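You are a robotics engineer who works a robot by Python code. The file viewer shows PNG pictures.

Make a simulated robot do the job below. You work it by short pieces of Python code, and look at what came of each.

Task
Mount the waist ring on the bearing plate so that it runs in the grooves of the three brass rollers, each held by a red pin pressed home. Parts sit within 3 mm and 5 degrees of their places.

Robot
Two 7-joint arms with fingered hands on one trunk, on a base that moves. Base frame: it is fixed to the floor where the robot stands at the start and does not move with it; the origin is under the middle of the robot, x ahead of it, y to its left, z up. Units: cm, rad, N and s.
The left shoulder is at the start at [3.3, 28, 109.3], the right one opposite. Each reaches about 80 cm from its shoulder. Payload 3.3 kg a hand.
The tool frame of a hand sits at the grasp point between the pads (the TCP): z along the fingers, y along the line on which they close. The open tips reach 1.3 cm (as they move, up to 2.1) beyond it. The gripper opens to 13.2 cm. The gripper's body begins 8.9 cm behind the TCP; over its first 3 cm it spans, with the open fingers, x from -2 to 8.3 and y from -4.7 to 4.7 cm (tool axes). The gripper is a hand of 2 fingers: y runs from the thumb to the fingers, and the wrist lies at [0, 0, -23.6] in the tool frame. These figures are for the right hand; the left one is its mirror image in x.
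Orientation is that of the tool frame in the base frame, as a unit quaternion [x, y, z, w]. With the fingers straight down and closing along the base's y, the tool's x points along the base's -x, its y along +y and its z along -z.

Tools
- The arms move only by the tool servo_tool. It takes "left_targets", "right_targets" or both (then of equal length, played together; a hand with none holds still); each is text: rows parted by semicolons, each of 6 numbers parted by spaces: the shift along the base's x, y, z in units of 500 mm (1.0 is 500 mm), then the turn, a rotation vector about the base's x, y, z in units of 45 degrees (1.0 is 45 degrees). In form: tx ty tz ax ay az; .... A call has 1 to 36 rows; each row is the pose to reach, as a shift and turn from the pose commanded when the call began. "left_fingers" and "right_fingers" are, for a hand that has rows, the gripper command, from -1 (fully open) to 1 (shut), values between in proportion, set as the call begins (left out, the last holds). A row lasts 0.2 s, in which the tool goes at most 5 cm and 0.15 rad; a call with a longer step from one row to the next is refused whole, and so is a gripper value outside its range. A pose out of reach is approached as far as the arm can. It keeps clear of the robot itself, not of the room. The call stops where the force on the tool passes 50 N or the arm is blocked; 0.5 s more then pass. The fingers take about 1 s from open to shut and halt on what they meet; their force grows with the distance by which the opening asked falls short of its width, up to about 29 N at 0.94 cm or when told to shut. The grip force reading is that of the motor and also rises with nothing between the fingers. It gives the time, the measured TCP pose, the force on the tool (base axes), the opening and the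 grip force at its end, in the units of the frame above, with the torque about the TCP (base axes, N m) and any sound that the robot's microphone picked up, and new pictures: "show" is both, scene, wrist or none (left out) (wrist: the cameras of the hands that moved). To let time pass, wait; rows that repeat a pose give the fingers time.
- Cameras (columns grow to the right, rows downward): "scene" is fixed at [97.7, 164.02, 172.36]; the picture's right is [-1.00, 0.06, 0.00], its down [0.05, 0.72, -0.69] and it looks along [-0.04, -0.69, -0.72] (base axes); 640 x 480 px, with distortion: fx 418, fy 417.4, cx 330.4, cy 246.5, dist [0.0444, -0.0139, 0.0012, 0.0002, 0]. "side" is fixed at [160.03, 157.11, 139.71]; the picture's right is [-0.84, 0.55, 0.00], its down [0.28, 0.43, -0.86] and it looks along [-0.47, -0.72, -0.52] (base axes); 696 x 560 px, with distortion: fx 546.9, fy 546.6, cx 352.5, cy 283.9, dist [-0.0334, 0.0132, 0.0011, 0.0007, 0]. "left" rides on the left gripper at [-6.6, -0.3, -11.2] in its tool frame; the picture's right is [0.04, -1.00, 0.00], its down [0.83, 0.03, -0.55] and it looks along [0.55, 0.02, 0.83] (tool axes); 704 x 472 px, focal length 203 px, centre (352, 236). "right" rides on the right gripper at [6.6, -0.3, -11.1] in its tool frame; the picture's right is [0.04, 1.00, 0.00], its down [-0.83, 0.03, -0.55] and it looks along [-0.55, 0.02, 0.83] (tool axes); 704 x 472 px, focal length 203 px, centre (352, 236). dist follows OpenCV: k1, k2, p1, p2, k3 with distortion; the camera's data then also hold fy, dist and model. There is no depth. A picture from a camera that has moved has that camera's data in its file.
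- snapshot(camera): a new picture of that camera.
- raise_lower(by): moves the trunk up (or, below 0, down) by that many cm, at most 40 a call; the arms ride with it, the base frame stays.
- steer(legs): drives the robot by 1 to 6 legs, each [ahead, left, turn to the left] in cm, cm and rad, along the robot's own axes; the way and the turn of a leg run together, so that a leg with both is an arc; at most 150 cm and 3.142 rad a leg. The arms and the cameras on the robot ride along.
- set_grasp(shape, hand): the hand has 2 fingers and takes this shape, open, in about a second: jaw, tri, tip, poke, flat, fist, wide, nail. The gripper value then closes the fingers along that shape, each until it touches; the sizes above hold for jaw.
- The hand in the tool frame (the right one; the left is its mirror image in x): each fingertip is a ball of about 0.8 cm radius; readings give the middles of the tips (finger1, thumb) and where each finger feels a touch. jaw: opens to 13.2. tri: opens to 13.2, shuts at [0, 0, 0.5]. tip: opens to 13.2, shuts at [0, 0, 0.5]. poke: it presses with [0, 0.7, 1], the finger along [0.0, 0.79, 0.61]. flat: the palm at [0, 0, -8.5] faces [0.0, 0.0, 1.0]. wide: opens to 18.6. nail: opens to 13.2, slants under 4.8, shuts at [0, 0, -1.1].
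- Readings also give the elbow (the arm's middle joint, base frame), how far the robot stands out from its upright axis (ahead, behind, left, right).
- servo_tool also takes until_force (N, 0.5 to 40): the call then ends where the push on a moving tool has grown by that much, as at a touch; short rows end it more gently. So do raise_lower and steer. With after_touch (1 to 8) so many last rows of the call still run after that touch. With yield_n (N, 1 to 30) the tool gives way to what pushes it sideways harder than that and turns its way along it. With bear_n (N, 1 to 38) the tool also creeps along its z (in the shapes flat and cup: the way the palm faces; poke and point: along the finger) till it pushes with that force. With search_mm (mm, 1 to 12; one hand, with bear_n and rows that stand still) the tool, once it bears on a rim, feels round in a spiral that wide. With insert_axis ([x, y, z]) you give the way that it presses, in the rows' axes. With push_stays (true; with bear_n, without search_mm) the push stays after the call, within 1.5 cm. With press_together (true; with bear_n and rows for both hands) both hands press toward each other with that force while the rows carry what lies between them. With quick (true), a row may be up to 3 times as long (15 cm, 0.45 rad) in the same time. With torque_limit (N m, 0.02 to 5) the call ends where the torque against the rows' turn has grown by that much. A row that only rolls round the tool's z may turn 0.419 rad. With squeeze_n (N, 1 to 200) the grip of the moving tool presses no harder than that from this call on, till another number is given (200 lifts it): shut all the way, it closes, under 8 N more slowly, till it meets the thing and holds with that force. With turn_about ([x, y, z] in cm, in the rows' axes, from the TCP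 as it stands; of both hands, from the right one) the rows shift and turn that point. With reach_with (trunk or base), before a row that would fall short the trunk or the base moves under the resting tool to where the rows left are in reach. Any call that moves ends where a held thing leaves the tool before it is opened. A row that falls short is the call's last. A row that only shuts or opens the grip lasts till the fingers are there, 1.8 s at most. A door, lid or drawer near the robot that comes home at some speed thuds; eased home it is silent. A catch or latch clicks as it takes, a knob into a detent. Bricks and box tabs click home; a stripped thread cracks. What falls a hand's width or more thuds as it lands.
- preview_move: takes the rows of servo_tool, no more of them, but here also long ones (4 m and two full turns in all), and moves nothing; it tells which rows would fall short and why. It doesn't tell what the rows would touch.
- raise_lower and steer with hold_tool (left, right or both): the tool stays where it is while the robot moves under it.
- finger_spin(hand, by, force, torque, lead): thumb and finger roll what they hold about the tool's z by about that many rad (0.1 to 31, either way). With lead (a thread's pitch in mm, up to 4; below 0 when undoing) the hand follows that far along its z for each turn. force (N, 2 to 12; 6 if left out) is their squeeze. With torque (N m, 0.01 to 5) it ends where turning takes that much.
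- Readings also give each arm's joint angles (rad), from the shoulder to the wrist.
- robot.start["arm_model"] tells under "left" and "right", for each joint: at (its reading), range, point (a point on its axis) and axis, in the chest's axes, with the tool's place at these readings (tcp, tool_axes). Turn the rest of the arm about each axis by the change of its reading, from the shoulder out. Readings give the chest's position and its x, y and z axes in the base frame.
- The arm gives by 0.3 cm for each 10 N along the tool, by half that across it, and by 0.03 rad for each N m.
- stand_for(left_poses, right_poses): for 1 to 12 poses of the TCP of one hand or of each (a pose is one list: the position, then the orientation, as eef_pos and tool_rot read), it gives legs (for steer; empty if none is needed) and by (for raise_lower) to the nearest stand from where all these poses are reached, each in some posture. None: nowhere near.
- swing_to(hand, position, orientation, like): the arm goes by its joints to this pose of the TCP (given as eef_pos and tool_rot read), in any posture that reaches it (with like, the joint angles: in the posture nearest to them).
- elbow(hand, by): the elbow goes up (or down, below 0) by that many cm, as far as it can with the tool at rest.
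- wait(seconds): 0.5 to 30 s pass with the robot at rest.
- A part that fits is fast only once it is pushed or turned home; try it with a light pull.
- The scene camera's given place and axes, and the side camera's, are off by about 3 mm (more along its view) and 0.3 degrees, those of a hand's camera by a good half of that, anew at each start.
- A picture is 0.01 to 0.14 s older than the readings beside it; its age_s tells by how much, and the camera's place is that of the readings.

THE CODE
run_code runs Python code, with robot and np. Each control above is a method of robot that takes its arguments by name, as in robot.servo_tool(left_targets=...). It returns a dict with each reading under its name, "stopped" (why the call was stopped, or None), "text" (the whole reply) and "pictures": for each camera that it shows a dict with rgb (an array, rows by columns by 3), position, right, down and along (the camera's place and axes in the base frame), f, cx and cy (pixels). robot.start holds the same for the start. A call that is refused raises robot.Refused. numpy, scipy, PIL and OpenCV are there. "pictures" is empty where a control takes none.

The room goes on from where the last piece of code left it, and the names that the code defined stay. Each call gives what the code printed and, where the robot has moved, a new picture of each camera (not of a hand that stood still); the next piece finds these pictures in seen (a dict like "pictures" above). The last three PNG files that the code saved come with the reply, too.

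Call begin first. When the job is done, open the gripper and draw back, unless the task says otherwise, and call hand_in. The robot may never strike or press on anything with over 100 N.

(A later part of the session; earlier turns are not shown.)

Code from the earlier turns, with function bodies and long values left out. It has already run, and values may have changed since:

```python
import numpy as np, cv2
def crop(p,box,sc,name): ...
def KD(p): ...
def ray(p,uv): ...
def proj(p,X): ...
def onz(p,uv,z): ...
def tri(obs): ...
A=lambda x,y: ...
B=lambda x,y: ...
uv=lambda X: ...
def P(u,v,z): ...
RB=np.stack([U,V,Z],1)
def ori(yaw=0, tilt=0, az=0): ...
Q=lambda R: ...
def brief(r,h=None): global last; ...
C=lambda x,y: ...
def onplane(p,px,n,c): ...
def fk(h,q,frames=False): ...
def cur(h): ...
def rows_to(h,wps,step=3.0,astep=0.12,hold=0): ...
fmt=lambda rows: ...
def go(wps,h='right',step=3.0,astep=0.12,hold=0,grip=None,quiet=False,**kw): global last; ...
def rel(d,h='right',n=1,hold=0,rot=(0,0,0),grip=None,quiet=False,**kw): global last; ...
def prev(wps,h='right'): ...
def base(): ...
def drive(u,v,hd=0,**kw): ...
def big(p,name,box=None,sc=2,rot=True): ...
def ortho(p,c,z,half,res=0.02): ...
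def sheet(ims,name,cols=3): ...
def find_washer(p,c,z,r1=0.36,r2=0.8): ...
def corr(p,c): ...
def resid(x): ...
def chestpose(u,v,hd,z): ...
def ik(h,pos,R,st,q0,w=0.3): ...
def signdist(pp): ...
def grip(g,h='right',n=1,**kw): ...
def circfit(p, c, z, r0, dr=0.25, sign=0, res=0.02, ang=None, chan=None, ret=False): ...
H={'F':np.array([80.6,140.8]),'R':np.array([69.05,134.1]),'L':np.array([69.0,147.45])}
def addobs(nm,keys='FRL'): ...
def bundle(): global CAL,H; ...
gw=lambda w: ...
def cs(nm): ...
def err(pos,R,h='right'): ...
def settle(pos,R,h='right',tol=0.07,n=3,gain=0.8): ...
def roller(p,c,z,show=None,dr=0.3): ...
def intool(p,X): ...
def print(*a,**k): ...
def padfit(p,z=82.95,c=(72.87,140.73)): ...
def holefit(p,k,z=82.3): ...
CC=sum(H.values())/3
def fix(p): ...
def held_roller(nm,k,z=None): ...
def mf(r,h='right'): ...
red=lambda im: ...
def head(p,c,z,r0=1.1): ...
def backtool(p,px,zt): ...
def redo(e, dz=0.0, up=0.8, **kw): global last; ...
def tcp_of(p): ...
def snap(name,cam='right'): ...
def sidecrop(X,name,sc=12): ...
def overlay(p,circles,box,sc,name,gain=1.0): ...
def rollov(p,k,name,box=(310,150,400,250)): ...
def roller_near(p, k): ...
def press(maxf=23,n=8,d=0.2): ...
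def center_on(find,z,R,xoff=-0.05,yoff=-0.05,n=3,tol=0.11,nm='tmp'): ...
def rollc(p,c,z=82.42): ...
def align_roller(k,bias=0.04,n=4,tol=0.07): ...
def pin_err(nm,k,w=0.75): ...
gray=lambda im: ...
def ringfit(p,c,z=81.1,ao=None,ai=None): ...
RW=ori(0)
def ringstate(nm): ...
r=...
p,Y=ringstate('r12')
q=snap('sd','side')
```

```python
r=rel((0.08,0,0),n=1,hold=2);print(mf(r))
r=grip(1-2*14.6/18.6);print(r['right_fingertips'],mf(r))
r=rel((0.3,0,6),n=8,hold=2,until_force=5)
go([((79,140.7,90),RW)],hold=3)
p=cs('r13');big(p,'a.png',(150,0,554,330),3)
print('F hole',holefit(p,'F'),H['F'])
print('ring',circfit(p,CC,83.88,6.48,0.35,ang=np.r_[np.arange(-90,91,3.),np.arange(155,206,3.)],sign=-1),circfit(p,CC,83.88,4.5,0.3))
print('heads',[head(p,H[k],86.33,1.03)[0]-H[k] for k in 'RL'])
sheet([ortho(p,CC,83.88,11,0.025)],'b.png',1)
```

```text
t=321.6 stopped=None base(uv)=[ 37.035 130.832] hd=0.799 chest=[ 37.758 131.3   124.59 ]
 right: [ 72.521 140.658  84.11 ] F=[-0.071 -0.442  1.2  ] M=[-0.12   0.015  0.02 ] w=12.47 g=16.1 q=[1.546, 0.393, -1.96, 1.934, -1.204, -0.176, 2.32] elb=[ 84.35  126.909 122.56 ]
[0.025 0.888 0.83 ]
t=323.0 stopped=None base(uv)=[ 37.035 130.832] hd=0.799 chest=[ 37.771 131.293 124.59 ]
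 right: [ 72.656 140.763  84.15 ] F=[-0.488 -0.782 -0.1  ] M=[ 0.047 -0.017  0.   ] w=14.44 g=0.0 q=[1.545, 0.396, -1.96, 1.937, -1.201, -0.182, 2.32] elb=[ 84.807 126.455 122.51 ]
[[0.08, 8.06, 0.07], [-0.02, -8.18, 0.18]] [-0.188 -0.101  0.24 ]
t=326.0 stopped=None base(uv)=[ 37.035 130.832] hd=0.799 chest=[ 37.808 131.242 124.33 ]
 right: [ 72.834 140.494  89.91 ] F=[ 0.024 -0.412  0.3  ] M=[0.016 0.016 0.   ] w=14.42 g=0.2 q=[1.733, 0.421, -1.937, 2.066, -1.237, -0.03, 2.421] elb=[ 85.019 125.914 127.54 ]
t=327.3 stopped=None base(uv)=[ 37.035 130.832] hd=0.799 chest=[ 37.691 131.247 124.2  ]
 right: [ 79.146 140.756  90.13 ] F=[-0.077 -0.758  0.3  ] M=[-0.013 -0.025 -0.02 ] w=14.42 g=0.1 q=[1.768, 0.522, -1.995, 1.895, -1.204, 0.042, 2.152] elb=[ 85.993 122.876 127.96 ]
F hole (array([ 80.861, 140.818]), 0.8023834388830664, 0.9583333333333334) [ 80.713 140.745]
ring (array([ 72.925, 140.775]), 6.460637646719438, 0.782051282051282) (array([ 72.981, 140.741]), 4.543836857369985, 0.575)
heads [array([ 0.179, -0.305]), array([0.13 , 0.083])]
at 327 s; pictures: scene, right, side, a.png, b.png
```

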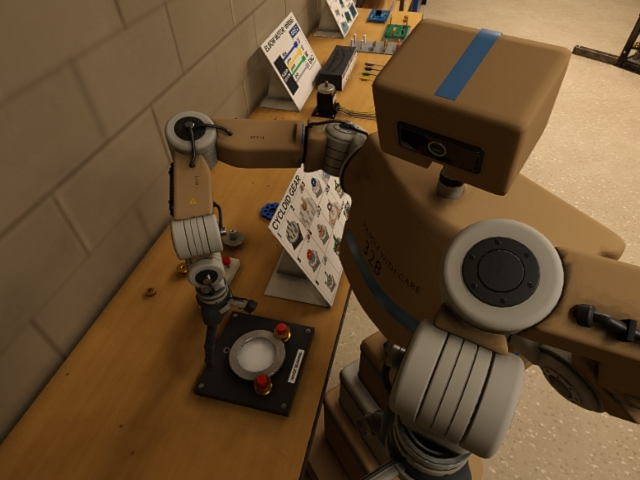

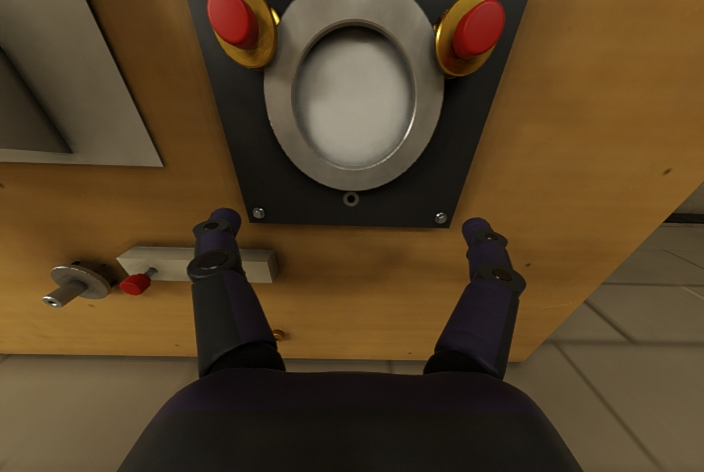

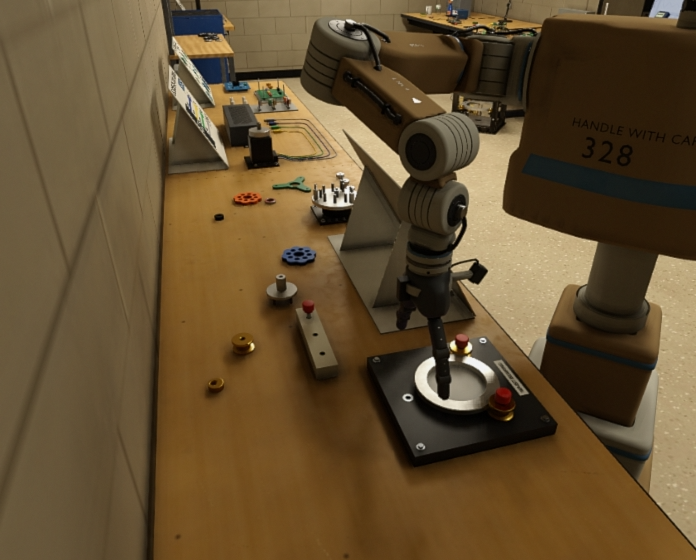

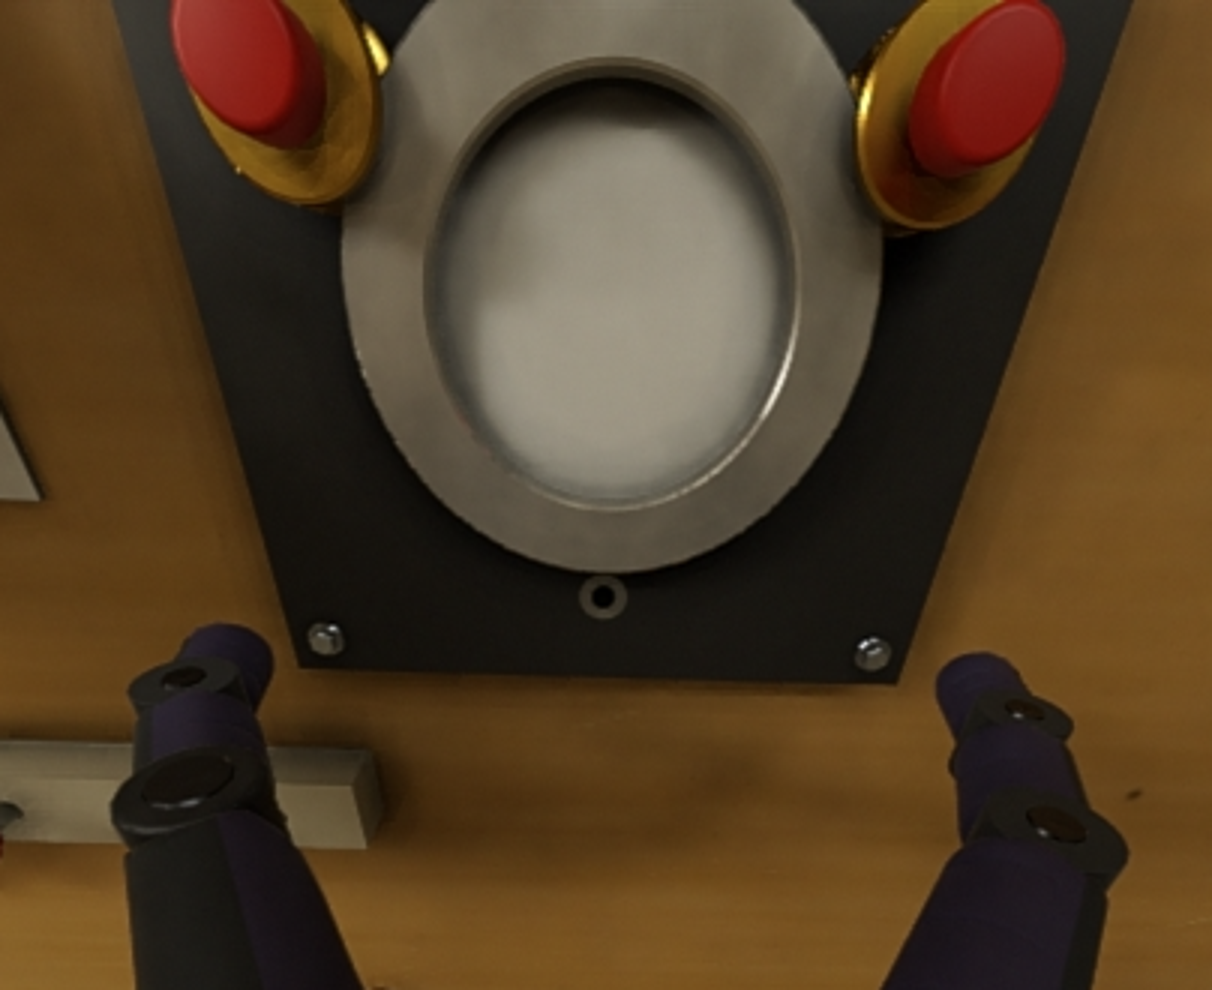

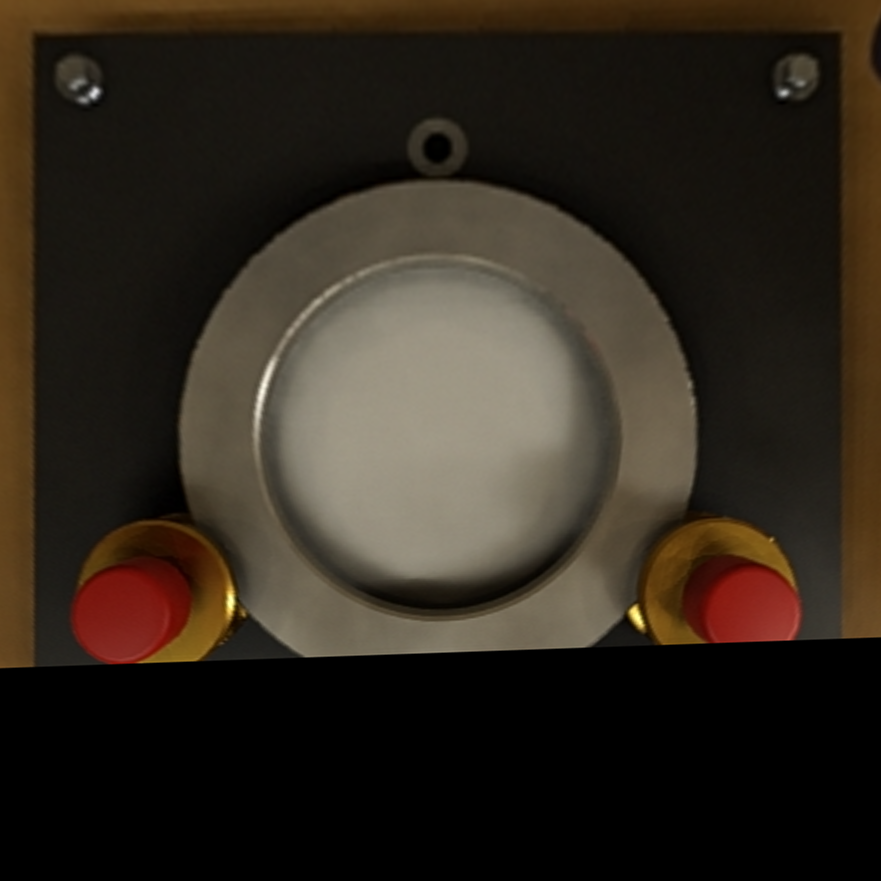

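```python
hf=holefit(p,'F');RA=np.r_[np.arange(-95,-20,2.),np.arange(20,96,2.),np.arange(-20,20,2.)]
rf=circfit(p,CC,83.88,6.48,0.3,ang=RA,sign=-1);print(rf,rf[0]-hf[0])
go([((88,138,92),RW)],hold=1)
r=robot.set_grasp(shape='jaw',hand='right');last=r
grip(gw(5.8))
go([((101,124,91),RW),((103.2,119.1,88),RW),((103.2,119.1,85.5),RW)],hold=3)
p=cs('c1');c=rollc(p,(103.2,119.1),82.3);print(c,roller(p,c,82.3))
big(p,'a.png',(230,100,470,300),4)
```

```text
(array([ 72.902, 140.777]), 6.475243635591611, 1.0) [-7.959 -0.041]
t=328.8 stopped=None base(uv)=[ 37.035 130.832] hd=0.799 chest=[ 37.741 131.221 124.25 ]
 right: [ 88.05  138.299  91.9  ] F=[-0.196 -0.376  0.1  ] M=[ 0.004  0.022 -0.03 ] w=14.42 g=0.1 q=[1.841, 0.661, -2.075, 1.688, -1.21, 0.162, 1.798] elb=[ 87.492 118.902 129.11 ]
t=331.8 stopped=None base(uv)=[ 37.035 130.832] hd=0.799 chest=[ 37.753 131.214 124.25 ]
 right: [ 88.047 138.309  91.91 ] F=[-0.417 -0.341 -0.3  ] M=[0.007 0.013 0.02 ] w=5.77 g=0.1 q=[1.841, 0.661, -2.075, 1.688, -1.211, 0.161, 1.799] elb=[ 87.492 118.902 129.11 ]
t=335.2 stopped=None base(uv)=[ 37.035 130.832] hd=0.799 chest=[ 37.953 131.214 124.55 ]
 right: [103.035 118.802  85.67 ] F=[ 0.125 -0.065  0.1  ] M=[-0.019 -0.006 -0.02 ] w=5.78 g=0.0 q=[1.662, 1.08, -2.124, 1.222, -1.112, 0.19, 0.977] elb=[ 87.519 107.162 124.06 ]
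[103.369 119.142] ((array([103.37 , 119.143]), 1.8687389902364788, 0.8311688311688312), (array([103.388, 119.144]), 0.5382294884105859, 0.95))
at 335 s; pictures: scene, right, side, a.png
```

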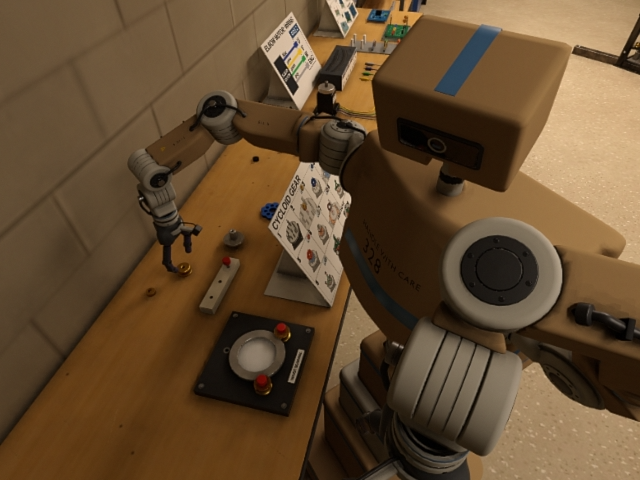

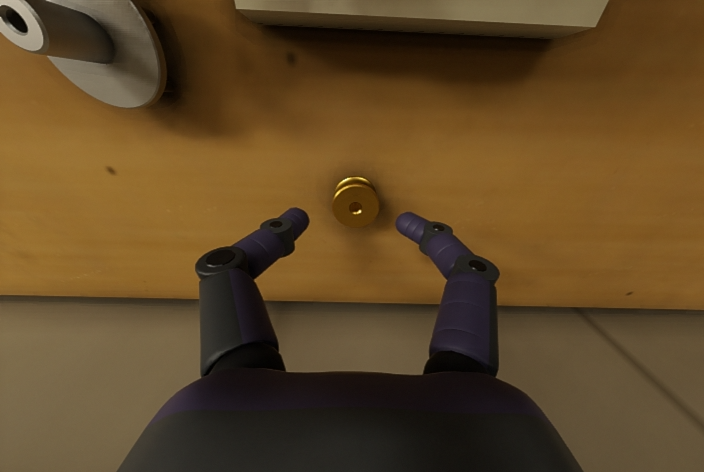

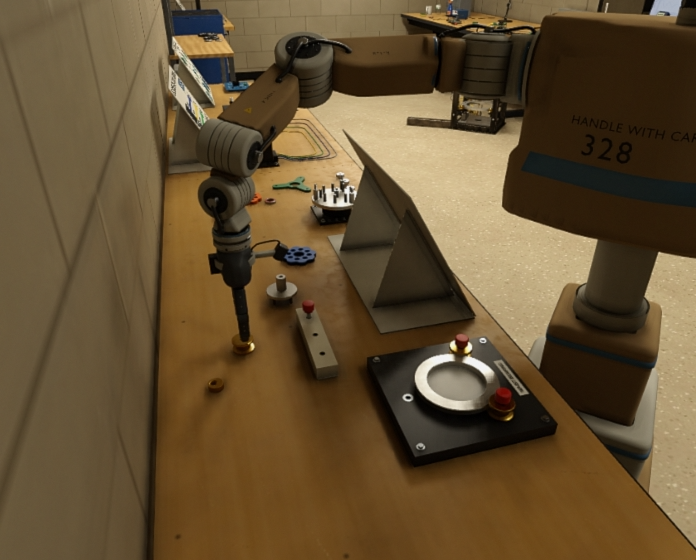

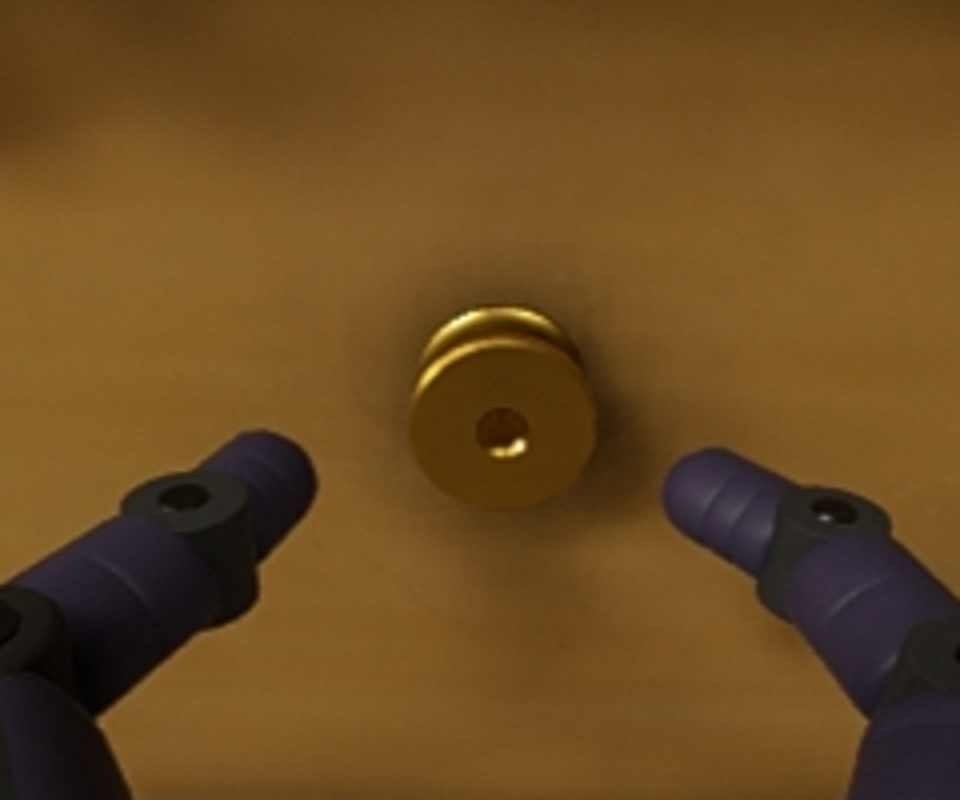

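```python
go([((c[0],c[1],81.8),RW)],step=0.8,hold=2,until_force=4)
p,c=center_on(lambda p:rollc(p,c,82.4),81.8,RW,xoff=0.08,yoff=0)
r=grip(1,squeeze_n=14);print(r['right_fingertips'],mf(r))
p=cs('c3');c=rollc(p,c,82.4);off=intool(p,np.r_[c,82.4]);print(off)
r=rel((0,0,7),n=6,hold=2);print(mf(r),r['right_fingertips'])
p=cs('c4');big(p,'a.png',(270,150,440,290),6)
```

```text
t=337.3 stopped=None base(uv)=[ 37.035 130.832] hd=0.799 chest=[ 37.959 131.227 124.54 ]
 right: [103.373 119.327  81.76 ] F=[0.352 0.215 0.   ] M=[-0.019  0.026 -0.05 ] w=5.78 g=0.2 q=[1.527, 1.004, -2.122, 1.094, -1.009, 0.234, 0.958] elb=[ 87.737 109.138 121.74 ]
centre err (tool) [ 0.014 -0.216 -0.037] at [103.345 119.186]
centre err (tool) [-0.055 -0.139  0.028] at [103.292 119.098]
centre err (tool) [0.046 0.035 0.036] at [103.366 119.174]
t=342.2 stopped=None base(uv)=[ 37.035 130.832] hd=0.799 chest=[ 37.972 131.22  124.54 ]
 right: [103.38  119.172  81.71 ] F=[-0.567  0.137 -0.7  ] M=[-0.004 -0.022 -0.03 ] w=2.64 g=14.0 q=[1.52, 1.007, -2.117, 1.087, -1.007, 0.234, 0.951] elb=[ 87.583 109.194 121.87 ]
[[0.02, 2.12, 0.48], [0.01, -2.01, 0.38]] [-0.101 -0.011 -0.07 ]
[ 0.056  0.237 -0.612]
t=344.0 stopped=None base(uv)=[ 37.035 130.832] hd=0.799 chest=[ 37.984 131.213 124.55 ]
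 right: [103.609 119.076  88.77 ] F=[ 0.09  -0.286 -1.4  ] M=[-0.022  0.004  0.02 ] w=2.62 g=13.6 q=[1.752, 1.075, -2.129, 1.203, -1.208, 0.218, 0.937] elb=[ 87.626 107.153 125.7  ]
[-0.219 -0.037 -1.25 ] [[0.02, 2.12, 0.48], [0.06, -2.0, 0.34]]
at 344 s; pictures: scene, right, side, a.png
```

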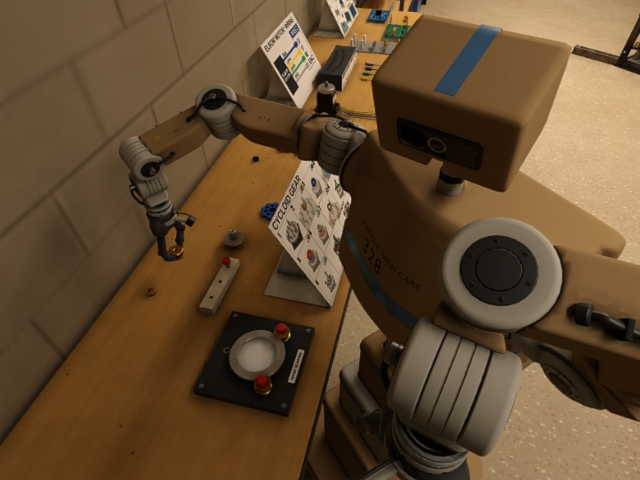

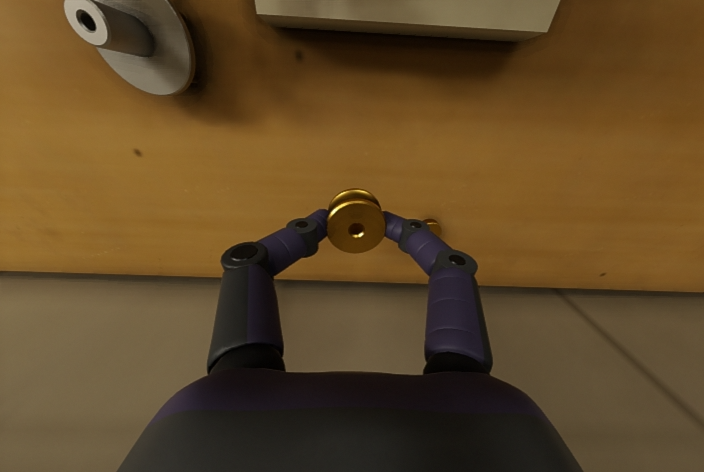

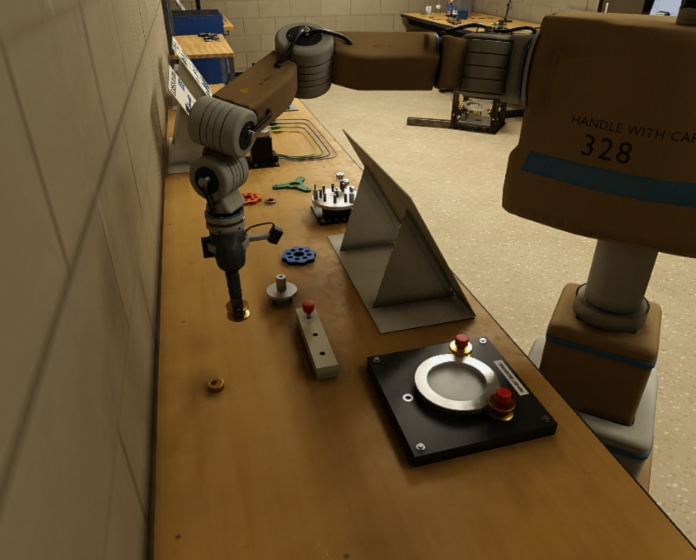

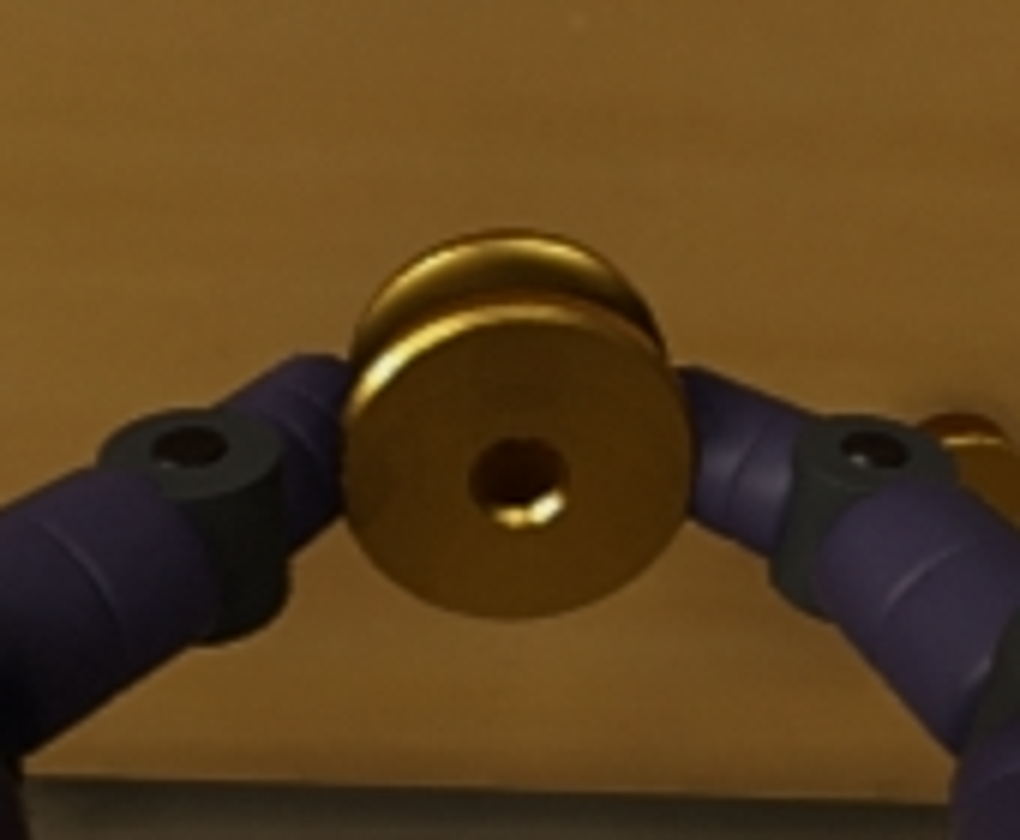

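```python
RINGC=H['F']+np.array([-7.95,-0.04]);RRG=6.475;ZR=83.88
def fix(p):
    a=np.r_[np.arange(-110,-22,2.),np.arange(22,111,2.)]
    X=np.array([P(RINGC[0]+6.6*np.cos(t),RINGC[1]+6.6*np.sin(t),ZR) for t in np.radians(a)]);px=proj(p,X)
    a=a[(px[:,1]>6)&(np.abs(a)<96)]
    c,r,q=circfit(p,RINGC,ZR,RRG,0.3,ang=a,sign=-1);cam=uv(p['position']);k=RRG/r
    new=np.r_[RINGC+(cam[:2]-c)*k,ZR+(cam[2]-ZR)*k];d=new-cam
    o=dict(p);o['position']=RB@new;o['tcp']=(p['tcp'][0]+d,p['tcp'][1]);o['d']=d;o['q']=q
    return o
def rollov(p,k,name,box=(310,150,400,250)):
    overlay(p,[(H[k],84.45,1.86,(0,255,0)),(H[k],84.5,0.52,(255,255,255)),(RINGC,ZR,RRG,(255,0,255))],box,10,name,1.5)
tgt=np.r_[H['F'],84.5]-(RB.T@RW)@off;print(tgt)
go([((99,134,89.5),RW),((tgt[0]+1.4,tgt[1],88.8),RW)],hold=3)
p=fix(cs('c5'));print(p['d'],p['q'],holefit(p,'F'),H['F']);big(p,'a.png',(200,0,500,300),4)
go([((tgt[0]+1.4,tgt[1],84.5),RW)],step=0.8,hold=2,until_force=3)
def held_roller(nm,k,z=None):
    p=fix(cs(nm));t,R=p['tcp'];X=t+(RB.T@R)@off
    zz=X[2] if z is None else z
    a,b=roller(p,X[:2],zz,dr=0.2)
    print(nm,'fix',p['d'],round(p['q'],2),'z',round(zz,2),'outer',a[0]-H[k],round(a[1],3),round(a[2],2),'bore',b[0]-H[k],round(b[1],3),round(b[2],2))
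    return p,(a[0]+b[0])/2-H[k]
p,e=held_roller('c6','F');big(p,'b.png',(200,0,500,300),4)
```

```text
[ 80.769 140.509  83.888]
t=347.9 stopped=None base(uv)=[ 37.035 130.832] hd=0.799 chest=[ 37.712 131.348 124.46 ]
 right: [ 82.065 140.571  88.79 ] F=[ 0.041  0.537 -1.6  ] M=[-0.016 -0.016  0.02 ] w=2.62 g=13.9 q=[1.695, 0.569, -1.958, 1.782, -1.23, 0.023, 1.998] elb=[ 86.876 122.168 126.52 ]
[-0.049  0.06   0.187] 1.0 (array([ 80.701, 140.762]), 0.8038751206244303, 1.0) [ 80.713 140.745]
t=350.3 stopped=None base(uv)=[ 37.035 130.832] hd=0.799 chest=[ 37.712 131.348 124.46 ]
 right: [ 82.036 140.363  84.53 ] F=[ 0.15  -0.477 -1.9  ] M=[-0.025  0.013  0.   ] w=2.62 g=13.7 q=[1.588, 0.55, -1.99, 1.703, -1.157, -0.051, 1.943] elb=[ 86.596 122.457 123.46 ]
c6 fix [0.015 0.02  0.104] 1.0 z 85.2 outer [ 1.451 -0.175] 1.839 0.69 bore [ 1.427 -0.147] 0.526 0.82
at 350 s; pictures: scene, right, side, a.png, b.png
```

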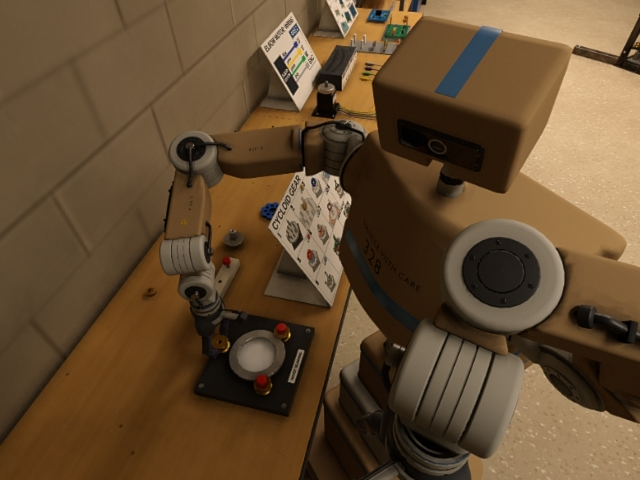

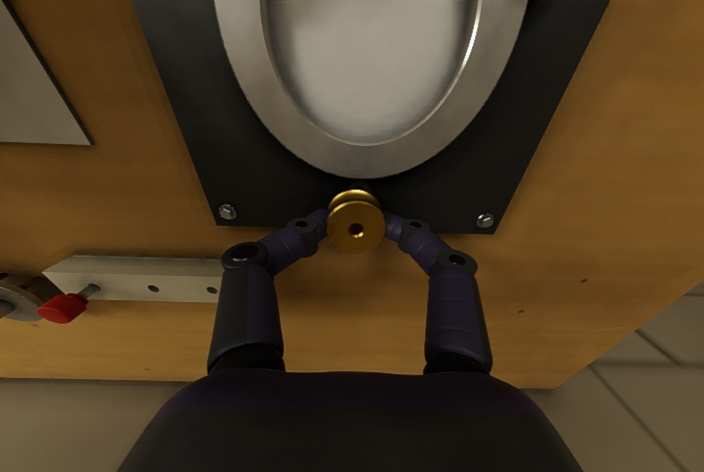

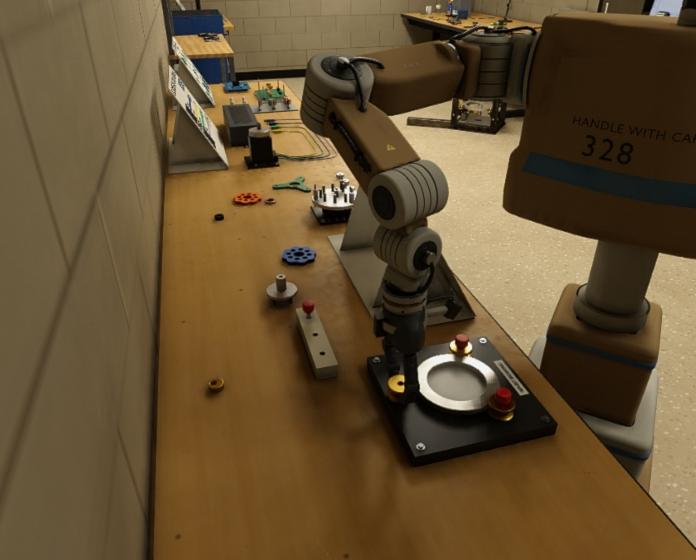

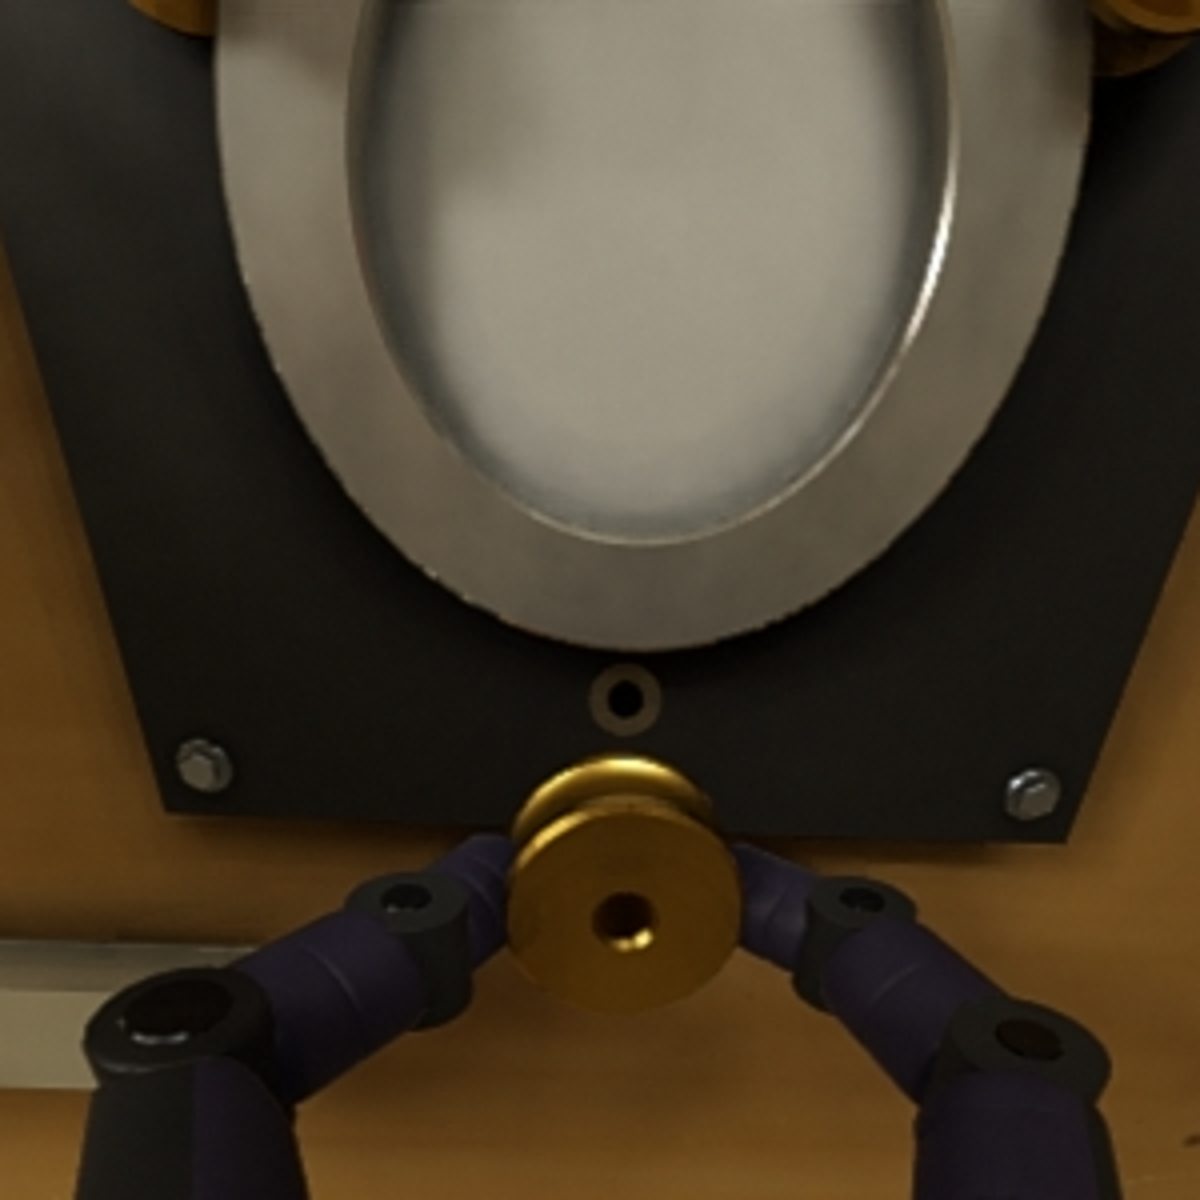

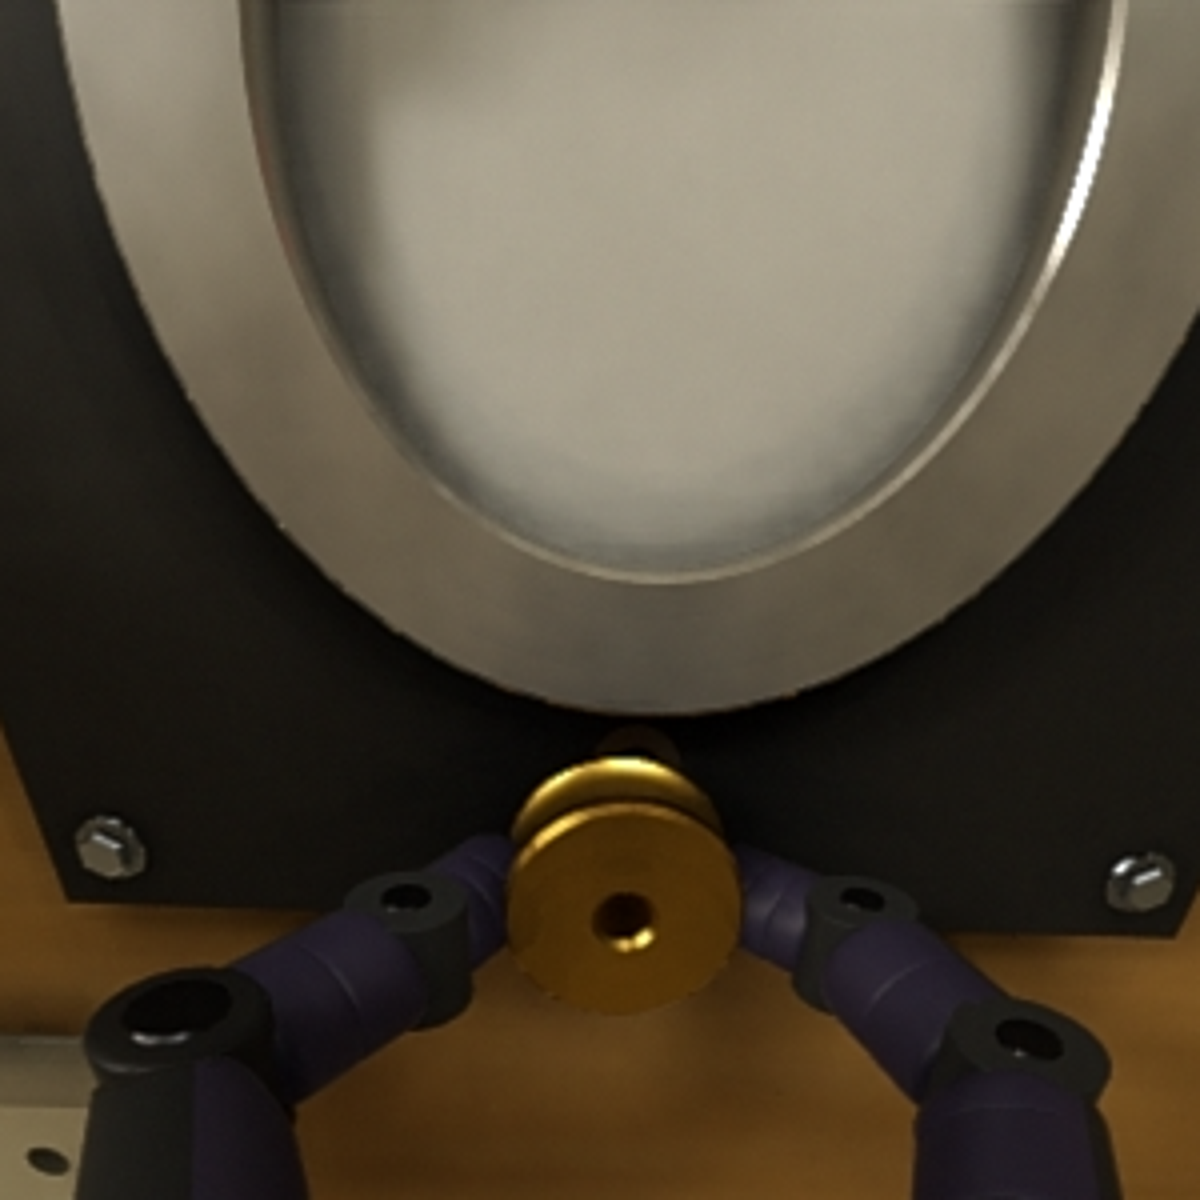

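```python
r=rel((0,0.1,-1.1),n=9,until_force=2.5)
r=robot.wait(seconds=0.6);brief(r,'right');print(mf(r))
p,e=held_roller('c7','F',84.5)
r=rel((-0.7,-0.6*e[1],-0.04),n=5,hold=3,until_force=4);print(mf(r))
p,e=held_roller('c8','F',84.5);big(p,'a.png',(270,130,440,290),6)
```

```text
t=352.3 stopped=stopped in row 8 (right hand): the force on the tool changed by as much as was asked; the commanded pose now lies on the row's line, as far along as the tool got base(uv)=[ 37.035 130.832] hd=0.799 chest=[ 37.721 131.351 124.46 ]
 right: [ 82.106 140.574  83.88 ] F=[ 0.256  0.185 -1.1  ] M=[-0.023 -0.028 -0.02 ] w=2.64 g=13.6 q=[1.573, 0.545, -1.991, 1.689, -1.148, -0.059, 1.936] elb=[ 86.097 122.846 123.18 ]
t=352.9 stopped=None base(uv)=[ 37.035 130.832] hd=0.799 chest=[ 37.712 131.348 124.46 ]
 right: [ 82.103 140.615  83.89 ] F=[-0.101 -0.346 -1.7  ] M=[-0.003  0.01  -0.01 ] w=2.64 g=13.9 q=[1.573, 0.543, -1.991, 1.688, -1.148, -0.059, 1.936] elb=[ 86.097 122.846 123.18 ]
[ 0.331  0.114 -1.49 ]
c7 fix [-0.042 -0.001  0.213] 1.0 z 84.5 outer [ 1.448 -0.086] 1.853 0.78 bore [ 1.328 -0.095] 0.442 0.79
t=354.6 stopped=None base(uv)=[ 37.035 130.832] hd=0.799 chest=[ 37.712 131.348 124.46 ]
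 right: [ 81.435 140.573  83.91 ] F=[-0.024  0.412 -0.4  ] M=[ 0.022 -0.035  0.   ] w=2.64 g=14.4 q=[1.569, 0.536, -1.984, 1.705, -1.154, -0.068, 1.958] elb=[ 86.369 122.983 123.48 ]
[-0.302 -0.64  -1.24 ]
c8 fix [-0.102 -0.017  0.046] 1.0 z 84.5 outer [ 0.808 -0.028] 1.853 0.77 bore [ 0.781 -0.013] 0.532 0.93
at 355 s; pictures: scene, right, side, a.png
```

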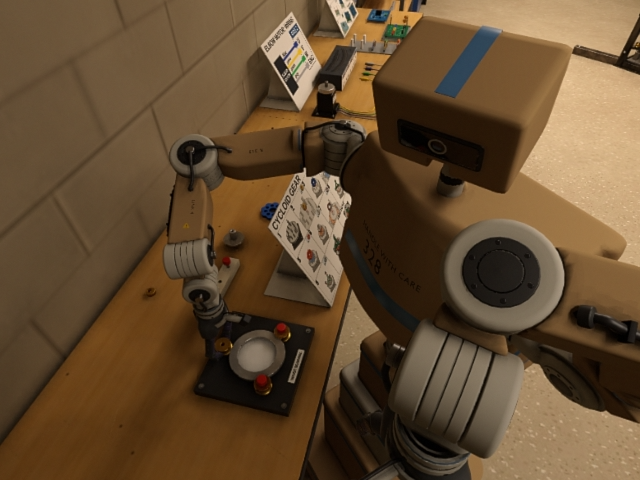

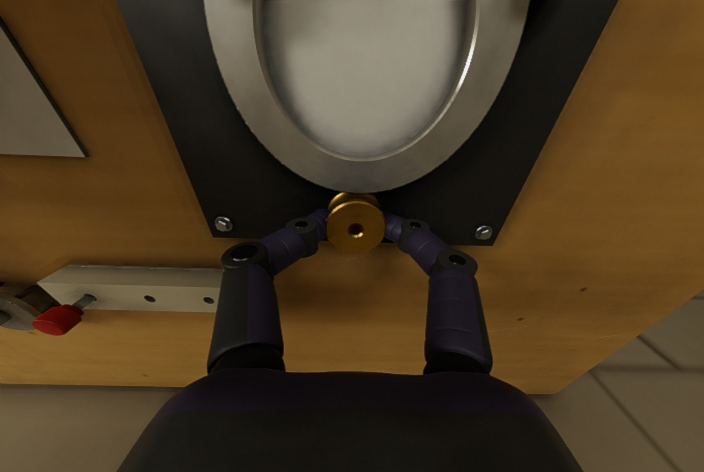

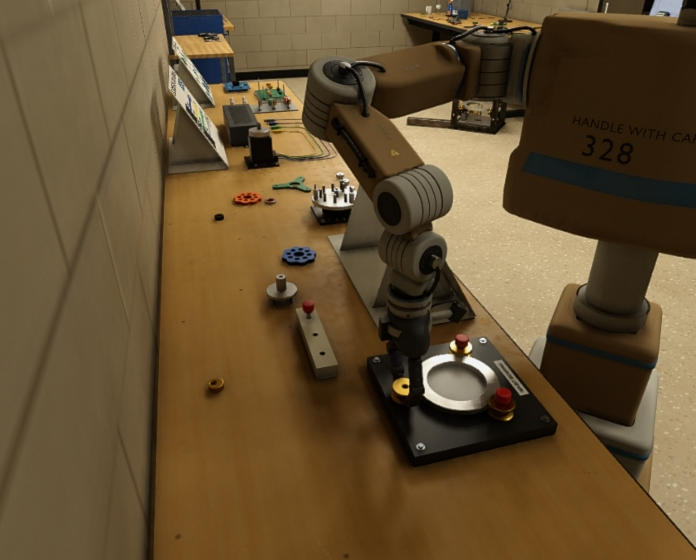

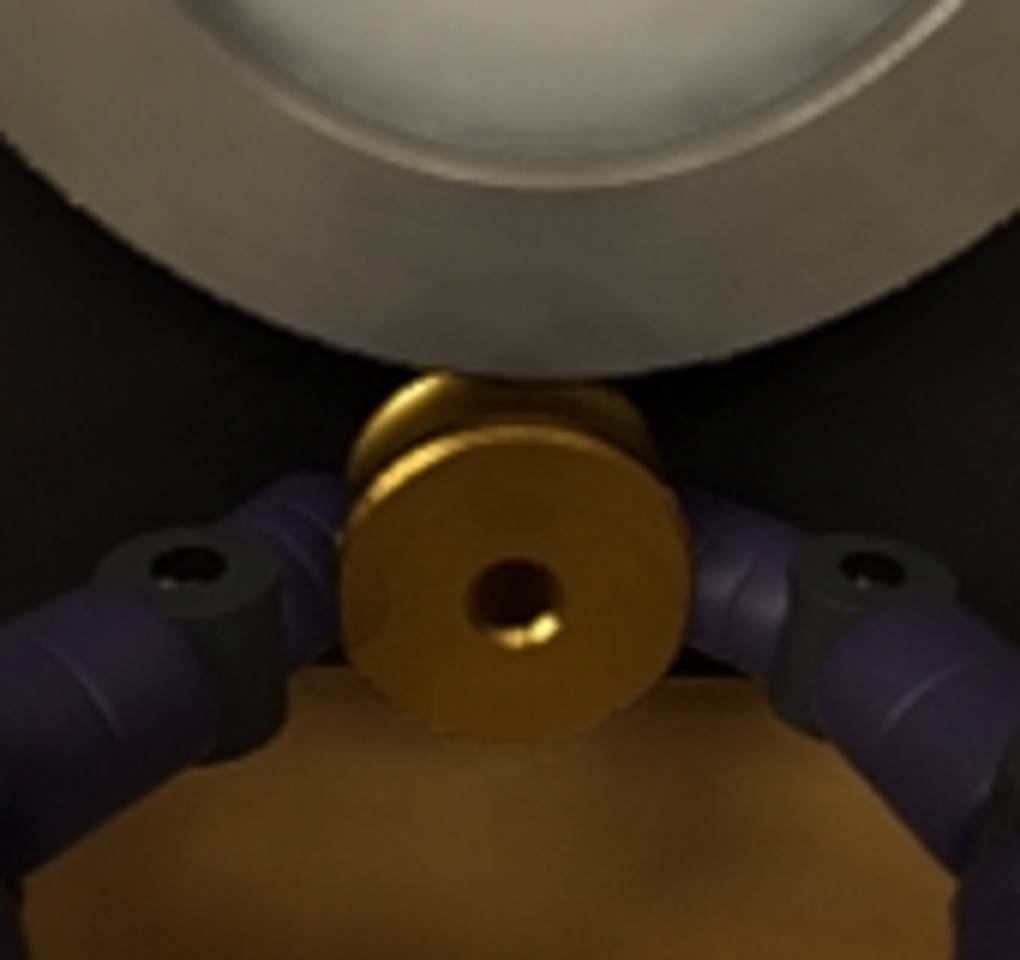

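```python
r=rel((0,0,-0.07),n=1,hold=3);print(mf(r))
r=rel((-0.68,0.02,0),n=6,hold=3,until_force=4);print(mf(r))
p,e=held_roller('c9','F',84.5);rollov(p,'F','a.png',(310,170,400,270))
q=snap('sd','side');big(q,'b.png',(370,320,520,440),8)
```

```text
t=355.5 stopped=None base(uv)=[ 37.035 130.832] hd=0.799 chest=[ 37.709 131.357 124.46 ]
 right: [ 81.445 140.576  83.91 ] F=[ 0.507  0.054 -0.8  ] M=[-0.019  0.026 -0.01 ] w=2.64 g=14.2 q=[1.569, 0.536, -1.984, 1.705, -1.154, -0.068, 1.958] elb=[ 86.369 122.983 123.48 ]
[-0.106  0.239 -1.18 ]
t=357.5 stopped=None base(uv)=[ 37.035 130.832] hd=0.799 chest=[ 37.721 131.351 124.46 ]
 right: [ 80.774 140.575  83.82 ] F=[ 1.63  -0.851  0.7  ] M=[ 0.069 -0.02  -0.01 ] w=2.64 g=14.0 q=[1.564, 0.532, -1.979, 1.726, -1.157, -0.082, 1.983] elb=[ 86.078 123.007 122.84 ]
[1.955 0.048 1.39 ]
c9 fix [-0.013  0.005  0.073] 1.0 z 84.5 outer [ 0.284 -0.099] 1.85 0.81 bore [ 0.25  -0.088] 0.533 0.92
at 358 s; pictures: scene, right, side, a.png, b.png
```

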